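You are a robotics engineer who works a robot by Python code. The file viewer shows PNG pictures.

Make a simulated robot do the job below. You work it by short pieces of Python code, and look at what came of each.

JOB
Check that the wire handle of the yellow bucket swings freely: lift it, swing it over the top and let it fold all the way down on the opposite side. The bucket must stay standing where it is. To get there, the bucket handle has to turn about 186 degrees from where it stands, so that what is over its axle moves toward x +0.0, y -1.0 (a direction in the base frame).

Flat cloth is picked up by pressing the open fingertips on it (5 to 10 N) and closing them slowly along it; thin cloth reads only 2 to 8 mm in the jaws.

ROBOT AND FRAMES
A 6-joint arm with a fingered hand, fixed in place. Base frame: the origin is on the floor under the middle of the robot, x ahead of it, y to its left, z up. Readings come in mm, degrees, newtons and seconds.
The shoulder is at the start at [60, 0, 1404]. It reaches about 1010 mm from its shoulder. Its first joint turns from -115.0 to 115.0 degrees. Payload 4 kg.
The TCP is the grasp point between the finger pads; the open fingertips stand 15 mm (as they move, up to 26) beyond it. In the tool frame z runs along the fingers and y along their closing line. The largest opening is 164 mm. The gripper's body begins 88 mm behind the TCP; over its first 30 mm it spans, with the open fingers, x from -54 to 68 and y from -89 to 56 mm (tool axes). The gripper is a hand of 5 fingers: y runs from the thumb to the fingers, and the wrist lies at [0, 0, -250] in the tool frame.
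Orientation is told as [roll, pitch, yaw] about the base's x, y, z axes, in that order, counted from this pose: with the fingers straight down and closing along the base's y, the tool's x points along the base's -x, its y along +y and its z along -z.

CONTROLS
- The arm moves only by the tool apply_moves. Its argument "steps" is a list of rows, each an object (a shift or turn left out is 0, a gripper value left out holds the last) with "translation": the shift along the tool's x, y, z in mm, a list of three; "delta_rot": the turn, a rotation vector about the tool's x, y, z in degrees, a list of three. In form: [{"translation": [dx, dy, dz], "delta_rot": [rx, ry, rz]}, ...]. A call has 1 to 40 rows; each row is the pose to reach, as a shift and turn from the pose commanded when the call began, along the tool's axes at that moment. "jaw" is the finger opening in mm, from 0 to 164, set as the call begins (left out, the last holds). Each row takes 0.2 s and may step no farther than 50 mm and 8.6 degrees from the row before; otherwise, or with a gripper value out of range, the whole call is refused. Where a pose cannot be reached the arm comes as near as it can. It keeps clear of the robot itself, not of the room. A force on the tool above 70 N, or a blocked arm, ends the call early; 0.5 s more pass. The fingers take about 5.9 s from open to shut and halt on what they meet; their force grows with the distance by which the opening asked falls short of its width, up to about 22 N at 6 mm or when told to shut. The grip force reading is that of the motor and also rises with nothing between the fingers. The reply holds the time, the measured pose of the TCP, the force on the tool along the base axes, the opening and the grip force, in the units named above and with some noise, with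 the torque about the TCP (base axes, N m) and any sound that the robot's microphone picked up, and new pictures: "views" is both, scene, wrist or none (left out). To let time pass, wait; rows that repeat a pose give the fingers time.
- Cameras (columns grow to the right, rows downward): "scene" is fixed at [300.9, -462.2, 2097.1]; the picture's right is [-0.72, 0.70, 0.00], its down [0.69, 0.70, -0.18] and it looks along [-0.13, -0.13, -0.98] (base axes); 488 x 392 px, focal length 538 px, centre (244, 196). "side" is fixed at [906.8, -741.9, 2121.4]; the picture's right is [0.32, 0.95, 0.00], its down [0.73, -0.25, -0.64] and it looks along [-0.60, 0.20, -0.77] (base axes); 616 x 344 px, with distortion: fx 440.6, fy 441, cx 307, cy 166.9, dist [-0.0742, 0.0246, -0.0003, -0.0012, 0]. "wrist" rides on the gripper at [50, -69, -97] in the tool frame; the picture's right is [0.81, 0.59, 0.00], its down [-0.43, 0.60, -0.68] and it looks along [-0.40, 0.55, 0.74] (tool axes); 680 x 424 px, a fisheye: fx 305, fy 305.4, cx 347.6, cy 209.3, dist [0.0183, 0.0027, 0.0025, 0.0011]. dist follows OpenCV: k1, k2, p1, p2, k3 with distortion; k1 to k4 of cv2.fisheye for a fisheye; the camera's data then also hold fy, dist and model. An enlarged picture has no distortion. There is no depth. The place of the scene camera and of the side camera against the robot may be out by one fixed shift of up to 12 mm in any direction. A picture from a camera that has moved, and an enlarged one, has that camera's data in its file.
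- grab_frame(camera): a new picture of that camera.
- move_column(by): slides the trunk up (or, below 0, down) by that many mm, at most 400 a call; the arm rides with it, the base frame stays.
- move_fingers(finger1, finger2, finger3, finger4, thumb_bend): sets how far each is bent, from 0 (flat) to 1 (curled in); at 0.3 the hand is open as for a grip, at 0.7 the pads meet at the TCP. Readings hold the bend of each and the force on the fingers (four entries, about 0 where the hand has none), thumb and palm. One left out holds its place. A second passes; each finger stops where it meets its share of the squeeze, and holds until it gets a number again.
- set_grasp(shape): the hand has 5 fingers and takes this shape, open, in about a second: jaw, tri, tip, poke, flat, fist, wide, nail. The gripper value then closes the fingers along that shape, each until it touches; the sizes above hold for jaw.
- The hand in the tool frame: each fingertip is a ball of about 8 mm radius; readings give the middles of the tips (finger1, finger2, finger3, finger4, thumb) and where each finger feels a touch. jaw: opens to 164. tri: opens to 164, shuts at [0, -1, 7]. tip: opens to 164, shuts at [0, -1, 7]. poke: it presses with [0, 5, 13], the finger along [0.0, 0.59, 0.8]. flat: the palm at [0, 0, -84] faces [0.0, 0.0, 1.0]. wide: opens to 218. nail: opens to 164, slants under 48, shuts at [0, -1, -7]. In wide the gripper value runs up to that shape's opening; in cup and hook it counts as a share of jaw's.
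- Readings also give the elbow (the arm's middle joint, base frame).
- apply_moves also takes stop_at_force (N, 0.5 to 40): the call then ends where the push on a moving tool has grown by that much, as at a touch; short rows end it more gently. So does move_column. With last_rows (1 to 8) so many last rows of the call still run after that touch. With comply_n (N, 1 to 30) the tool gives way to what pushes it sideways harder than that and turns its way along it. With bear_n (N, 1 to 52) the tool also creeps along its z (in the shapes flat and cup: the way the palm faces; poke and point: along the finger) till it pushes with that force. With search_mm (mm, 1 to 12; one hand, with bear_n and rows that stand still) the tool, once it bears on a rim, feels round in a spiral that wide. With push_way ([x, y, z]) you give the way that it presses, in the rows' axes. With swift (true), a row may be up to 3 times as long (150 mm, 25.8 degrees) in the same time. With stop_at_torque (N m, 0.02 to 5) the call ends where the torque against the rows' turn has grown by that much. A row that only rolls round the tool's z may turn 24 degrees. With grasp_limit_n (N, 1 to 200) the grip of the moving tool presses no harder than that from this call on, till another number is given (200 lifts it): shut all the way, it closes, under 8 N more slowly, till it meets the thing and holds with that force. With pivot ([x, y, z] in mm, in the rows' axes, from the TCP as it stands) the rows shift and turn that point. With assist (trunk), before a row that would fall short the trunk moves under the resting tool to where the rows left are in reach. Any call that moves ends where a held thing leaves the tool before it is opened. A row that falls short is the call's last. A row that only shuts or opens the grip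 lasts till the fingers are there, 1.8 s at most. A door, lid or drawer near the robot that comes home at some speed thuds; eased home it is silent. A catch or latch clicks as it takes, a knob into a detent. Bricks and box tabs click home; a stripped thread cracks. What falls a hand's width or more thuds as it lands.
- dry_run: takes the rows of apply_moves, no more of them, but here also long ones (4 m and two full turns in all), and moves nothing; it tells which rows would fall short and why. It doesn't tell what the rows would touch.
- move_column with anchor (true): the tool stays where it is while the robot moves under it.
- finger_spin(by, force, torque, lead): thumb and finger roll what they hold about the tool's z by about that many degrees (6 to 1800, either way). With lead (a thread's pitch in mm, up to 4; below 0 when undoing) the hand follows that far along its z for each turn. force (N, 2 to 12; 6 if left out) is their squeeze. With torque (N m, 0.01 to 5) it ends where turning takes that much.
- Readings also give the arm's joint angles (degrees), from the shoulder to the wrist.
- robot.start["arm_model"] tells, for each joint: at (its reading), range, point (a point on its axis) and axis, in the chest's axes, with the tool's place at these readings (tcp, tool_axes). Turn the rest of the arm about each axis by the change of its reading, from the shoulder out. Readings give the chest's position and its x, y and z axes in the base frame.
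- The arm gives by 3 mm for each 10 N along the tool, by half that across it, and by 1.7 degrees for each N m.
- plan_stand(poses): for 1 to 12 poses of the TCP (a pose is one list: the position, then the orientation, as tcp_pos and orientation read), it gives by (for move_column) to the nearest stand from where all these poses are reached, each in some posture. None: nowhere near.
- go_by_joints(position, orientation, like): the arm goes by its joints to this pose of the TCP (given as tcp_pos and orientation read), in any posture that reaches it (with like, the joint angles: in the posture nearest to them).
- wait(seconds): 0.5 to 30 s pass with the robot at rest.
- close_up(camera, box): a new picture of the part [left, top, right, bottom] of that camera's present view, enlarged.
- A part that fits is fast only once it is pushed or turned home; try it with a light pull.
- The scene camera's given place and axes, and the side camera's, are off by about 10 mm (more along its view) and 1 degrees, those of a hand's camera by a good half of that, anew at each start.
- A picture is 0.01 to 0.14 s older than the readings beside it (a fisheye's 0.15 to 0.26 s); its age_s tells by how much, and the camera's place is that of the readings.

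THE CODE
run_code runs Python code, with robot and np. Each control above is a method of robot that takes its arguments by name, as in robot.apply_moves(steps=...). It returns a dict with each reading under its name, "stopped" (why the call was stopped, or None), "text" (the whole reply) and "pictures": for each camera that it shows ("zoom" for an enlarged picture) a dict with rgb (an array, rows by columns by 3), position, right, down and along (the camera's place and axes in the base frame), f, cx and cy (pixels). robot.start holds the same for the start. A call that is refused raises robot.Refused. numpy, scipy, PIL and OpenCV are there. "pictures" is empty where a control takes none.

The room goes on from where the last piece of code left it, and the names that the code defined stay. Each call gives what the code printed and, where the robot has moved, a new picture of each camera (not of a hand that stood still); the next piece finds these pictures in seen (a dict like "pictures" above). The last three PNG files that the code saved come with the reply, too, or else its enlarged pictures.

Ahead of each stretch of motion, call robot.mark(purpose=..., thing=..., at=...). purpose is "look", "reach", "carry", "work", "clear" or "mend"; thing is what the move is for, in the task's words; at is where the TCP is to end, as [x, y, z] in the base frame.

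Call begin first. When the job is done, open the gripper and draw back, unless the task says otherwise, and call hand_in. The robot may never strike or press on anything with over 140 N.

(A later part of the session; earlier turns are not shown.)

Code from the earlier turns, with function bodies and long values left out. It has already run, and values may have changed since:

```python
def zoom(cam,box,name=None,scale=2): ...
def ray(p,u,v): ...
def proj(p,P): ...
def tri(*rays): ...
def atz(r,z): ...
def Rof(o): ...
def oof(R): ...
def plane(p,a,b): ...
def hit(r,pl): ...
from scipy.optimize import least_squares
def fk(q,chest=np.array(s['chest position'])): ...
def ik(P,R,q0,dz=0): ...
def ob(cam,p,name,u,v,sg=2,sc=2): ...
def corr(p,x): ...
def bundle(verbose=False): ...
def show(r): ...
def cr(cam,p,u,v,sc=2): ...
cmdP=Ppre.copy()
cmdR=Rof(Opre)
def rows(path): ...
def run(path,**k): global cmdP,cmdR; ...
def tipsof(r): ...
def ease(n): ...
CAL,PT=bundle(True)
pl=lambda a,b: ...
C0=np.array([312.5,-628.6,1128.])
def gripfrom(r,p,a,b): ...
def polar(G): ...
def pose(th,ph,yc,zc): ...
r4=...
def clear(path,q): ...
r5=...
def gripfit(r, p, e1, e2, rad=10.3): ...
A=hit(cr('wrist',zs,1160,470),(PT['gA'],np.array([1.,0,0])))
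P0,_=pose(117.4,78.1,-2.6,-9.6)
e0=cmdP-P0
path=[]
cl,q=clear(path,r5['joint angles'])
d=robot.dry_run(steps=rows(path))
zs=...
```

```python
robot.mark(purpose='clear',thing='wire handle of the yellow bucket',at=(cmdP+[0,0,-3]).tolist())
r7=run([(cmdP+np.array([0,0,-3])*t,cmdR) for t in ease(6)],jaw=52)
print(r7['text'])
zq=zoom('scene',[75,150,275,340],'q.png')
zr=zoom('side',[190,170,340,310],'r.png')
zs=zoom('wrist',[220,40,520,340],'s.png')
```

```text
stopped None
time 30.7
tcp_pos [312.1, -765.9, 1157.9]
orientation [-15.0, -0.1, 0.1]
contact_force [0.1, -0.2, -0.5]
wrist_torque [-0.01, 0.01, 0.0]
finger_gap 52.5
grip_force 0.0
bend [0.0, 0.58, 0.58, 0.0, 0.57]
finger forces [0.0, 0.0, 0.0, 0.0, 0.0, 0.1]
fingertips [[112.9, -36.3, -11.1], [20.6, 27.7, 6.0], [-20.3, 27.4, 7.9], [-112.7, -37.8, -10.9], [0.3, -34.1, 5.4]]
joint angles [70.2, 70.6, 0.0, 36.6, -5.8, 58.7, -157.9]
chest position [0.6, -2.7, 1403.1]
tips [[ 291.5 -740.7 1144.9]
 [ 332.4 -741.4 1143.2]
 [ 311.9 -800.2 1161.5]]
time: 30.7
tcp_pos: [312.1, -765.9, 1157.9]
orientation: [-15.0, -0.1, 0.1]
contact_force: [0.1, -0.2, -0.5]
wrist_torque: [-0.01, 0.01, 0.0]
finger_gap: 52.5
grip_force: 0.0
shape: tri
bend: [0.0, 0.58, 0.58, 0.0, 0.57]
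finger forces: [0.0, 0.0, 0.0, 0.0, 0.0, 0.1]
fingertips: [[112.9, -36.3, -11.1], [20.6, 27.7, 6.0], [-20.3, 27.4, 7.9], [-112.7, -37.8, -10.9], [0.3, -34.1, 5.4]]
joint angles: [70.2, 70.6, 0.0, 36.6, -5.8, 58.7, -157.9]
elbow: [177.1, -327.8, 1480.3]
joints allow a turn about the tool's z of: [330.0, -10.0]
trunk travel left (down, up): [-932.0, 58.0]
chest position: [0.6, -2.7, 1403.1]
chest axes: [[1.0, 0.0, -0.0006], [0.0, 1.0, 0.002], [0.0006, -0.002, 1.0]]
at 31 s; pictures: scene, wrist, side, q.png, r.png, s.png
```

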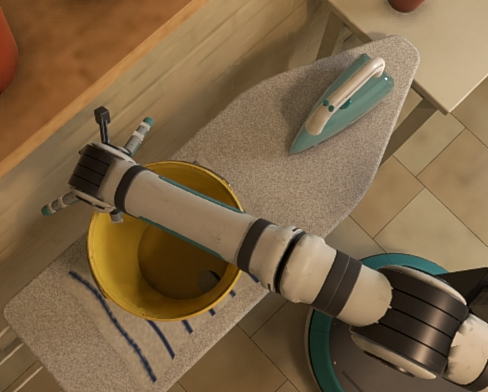

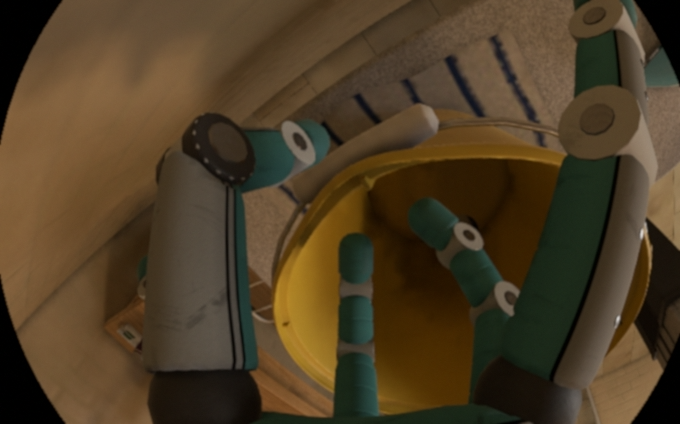

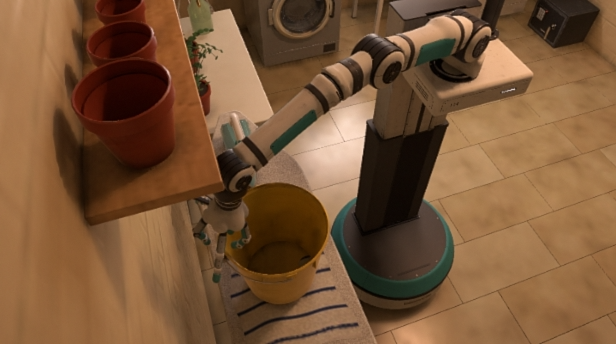

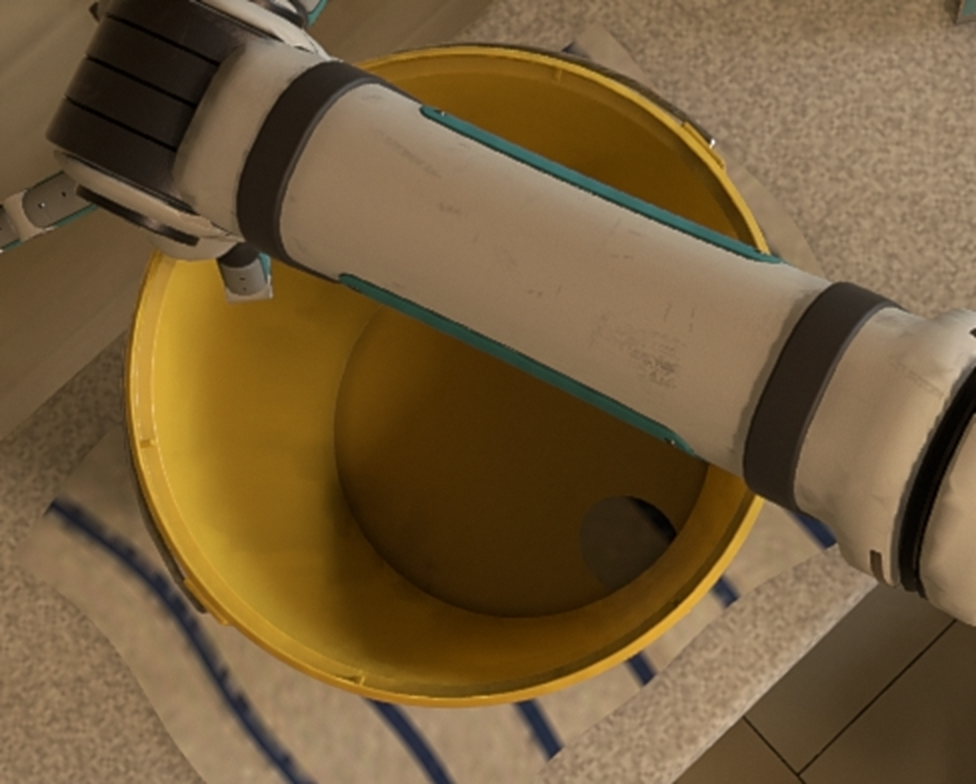

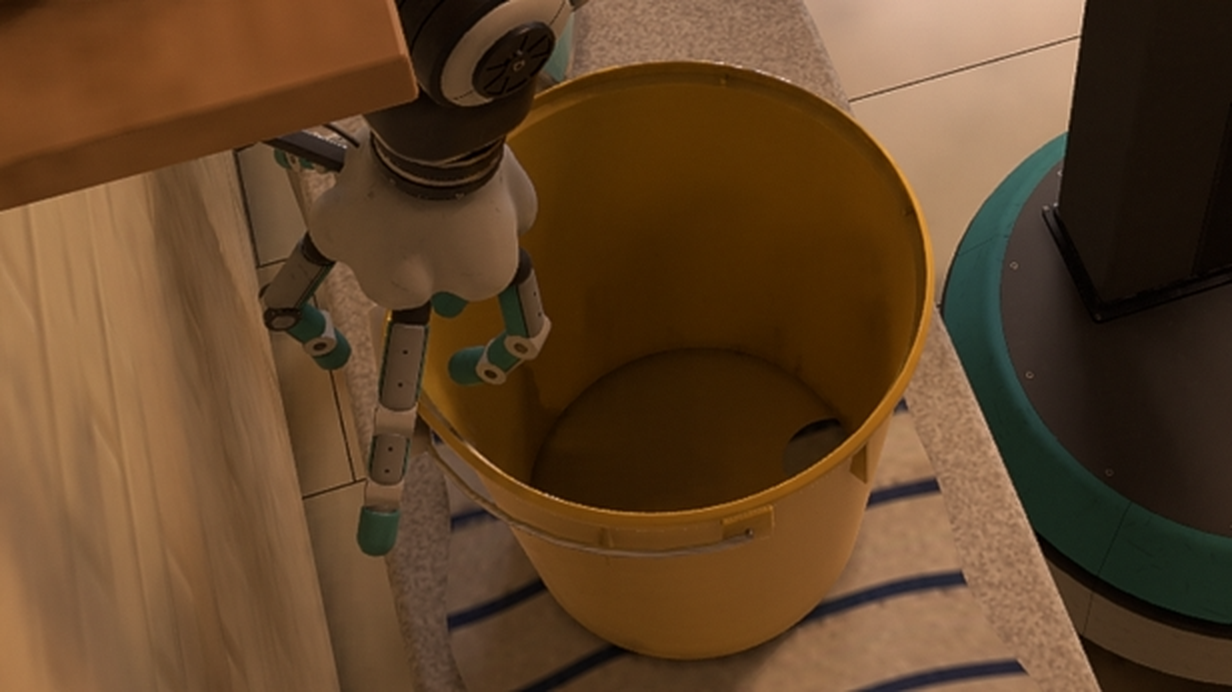

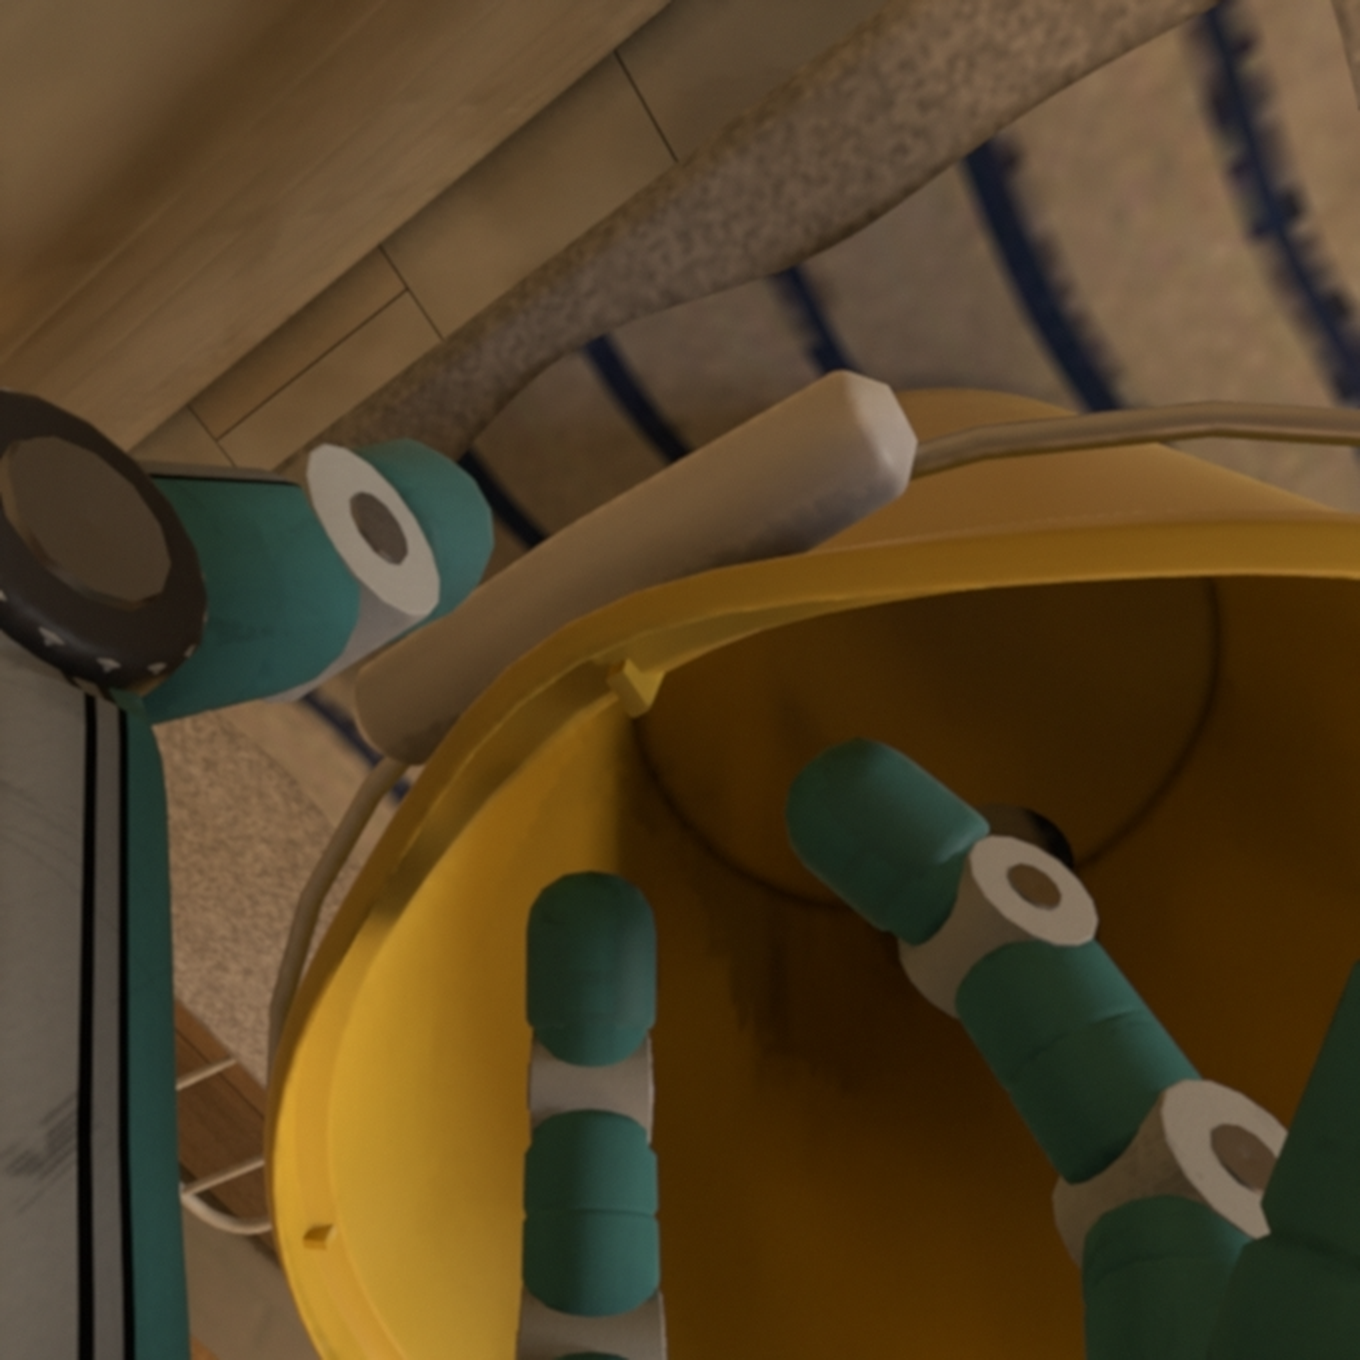

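```python
o,dv=cr('wrist',zs,875,440)
ths=np.arange(170,195,.1);es=[np.linalg.norm(np.cross(pose(t,90,0,0)[0]-[41.7,0,0]-o,dv)) for t in ths]
the=ths[np.argmin(es)];print('end angle',the,min(es),'start',polar((PT['gA']+PT['gB'])/2))
o,dv=cr('side',zr,505,520)
best=min((np.linalg.norm(np.cross(C0+145*np.array([np.cos(a),np.sin(a)*np.cos(np.radians(t)),np.sin(a)*np.sin(np.radians(t))])-o,dv)),t) for t in np.arange(170,195,.5) for a in np.radians(np.arange(20,75,.5)));print(best)
Pe=np.array([312,-600,1300.]);Pm=cmdP+[0,35,75]
path=[((1-t)**2*cmdP+2*t*(1-t)*Pm+t*t*Pe,cmdR) for t in ease(16)]
cl,q=clear(path,r7['joint angles']);print(cl,q)
d=robot.dry_run(steps=rows(path));print(d['text'])
if cl.min()>80 and 'every row' in d['text'] and best[1]>180:
    robot.mark(purpose='clear',thing='wire handle of the yellow bucket',at=Pe.tolist())
    r8=run(path,jaw=164)
    zr=zoom('side',[205,170,345,310],'r.png')
```

```text
end angle 189.3999999999989 2.580347852963292 start (356.3, 143.7)
(np.float64(0.2001823030933025), np.float64(192.0))
[121.5 117.7 112.1 105.8 100.   96.5  96.8 102.2 112.6 126.  140.  153.7
 166.1 176.1 182.9 185.3] [  64.8   30.6    0.    86.    -8.3   50.  -150.2]
every row is in reach
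fingertips at the last pose, as now bent (base frame): [[199.0, -633.0, 1321.0], [292.0, -576.0, 1288.0], [332.0, -576.0, 1287.0], [425.0, -633.0, 1321.0], [312.0, -635.0, 1304.0]]
stopped None
time 34.4
tcp_pos [311.9, -601.0, 1301.1]
orientation [-15.0, -0.1, 0.1]
contact_force [0.5, -0.7, 0.2]
wrist_torque [0.01, 0.0, -0.02]
finger_gap 163.5
grip_force 0.1
bend [0.0, 0.29, 0.3, 0.0, 0.3]
finger forces [0.0, 0.0, 0.0, 0.0, 0.1, 0.0]
fingertips [[112.9, -36.3, -11.1], [53.2, 73.2, 7.0], [-53.1, 72.7, 7.7], [-112.7, -37.8, -10.9], [-0.4, -90.1, 6.9]]
joint angles [64.9, 30.2, 0.0, 86.2, -8.1, 50.1, -150.5]
chest position [0.9, -1.0, 1402.1]
tips [[ 258.6 -532.2 1275.3]
 [ 364.9 -532.7 1274.9]
 [ 312.4 -689.8 1317.8]]
at 34 s; pictures: scene, wrist, side, r.png
```

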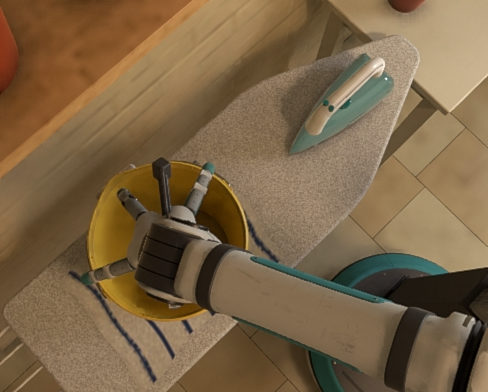

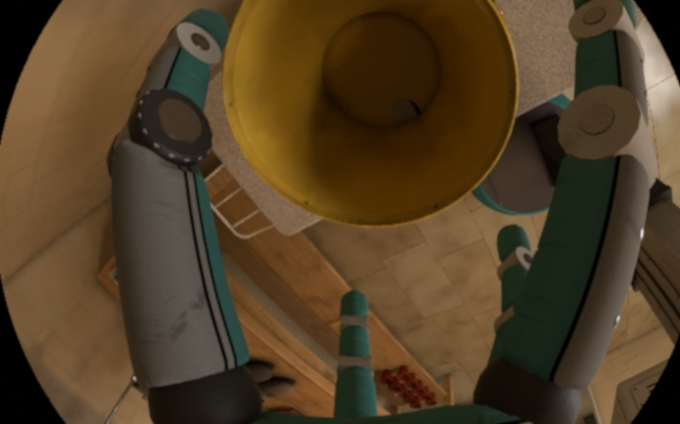

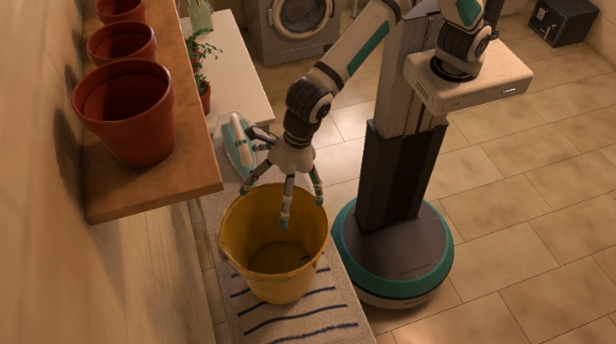

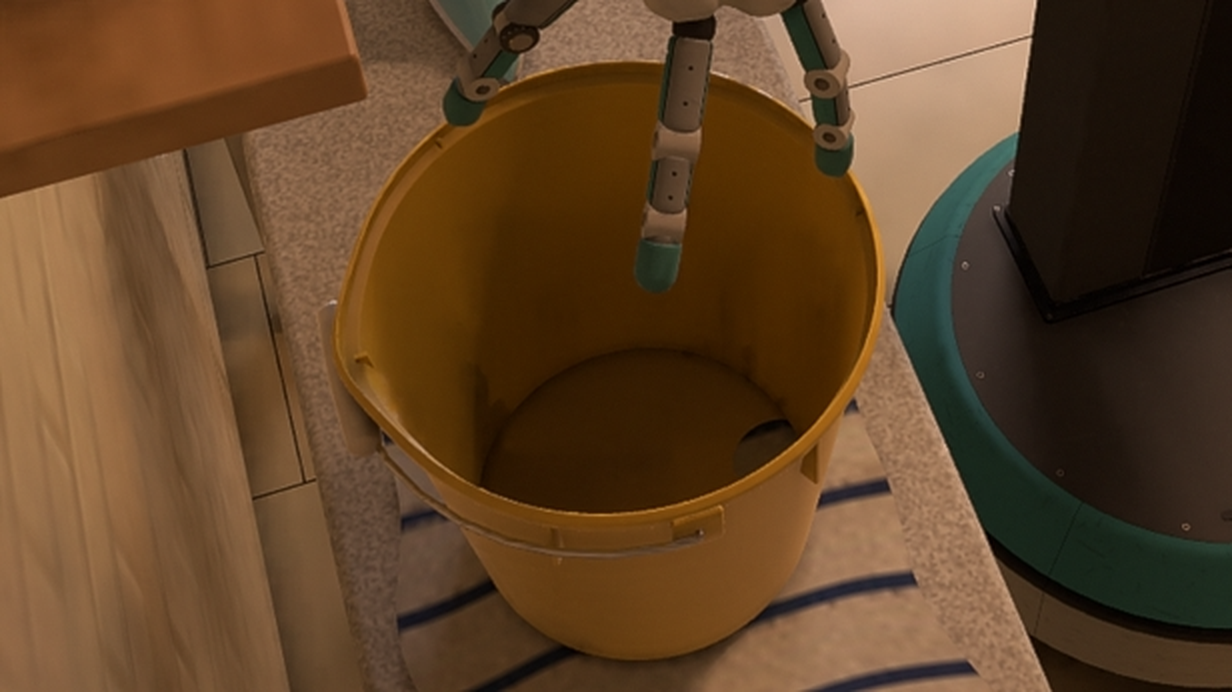

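Request:
hand_in()

```text
Handed in.
```

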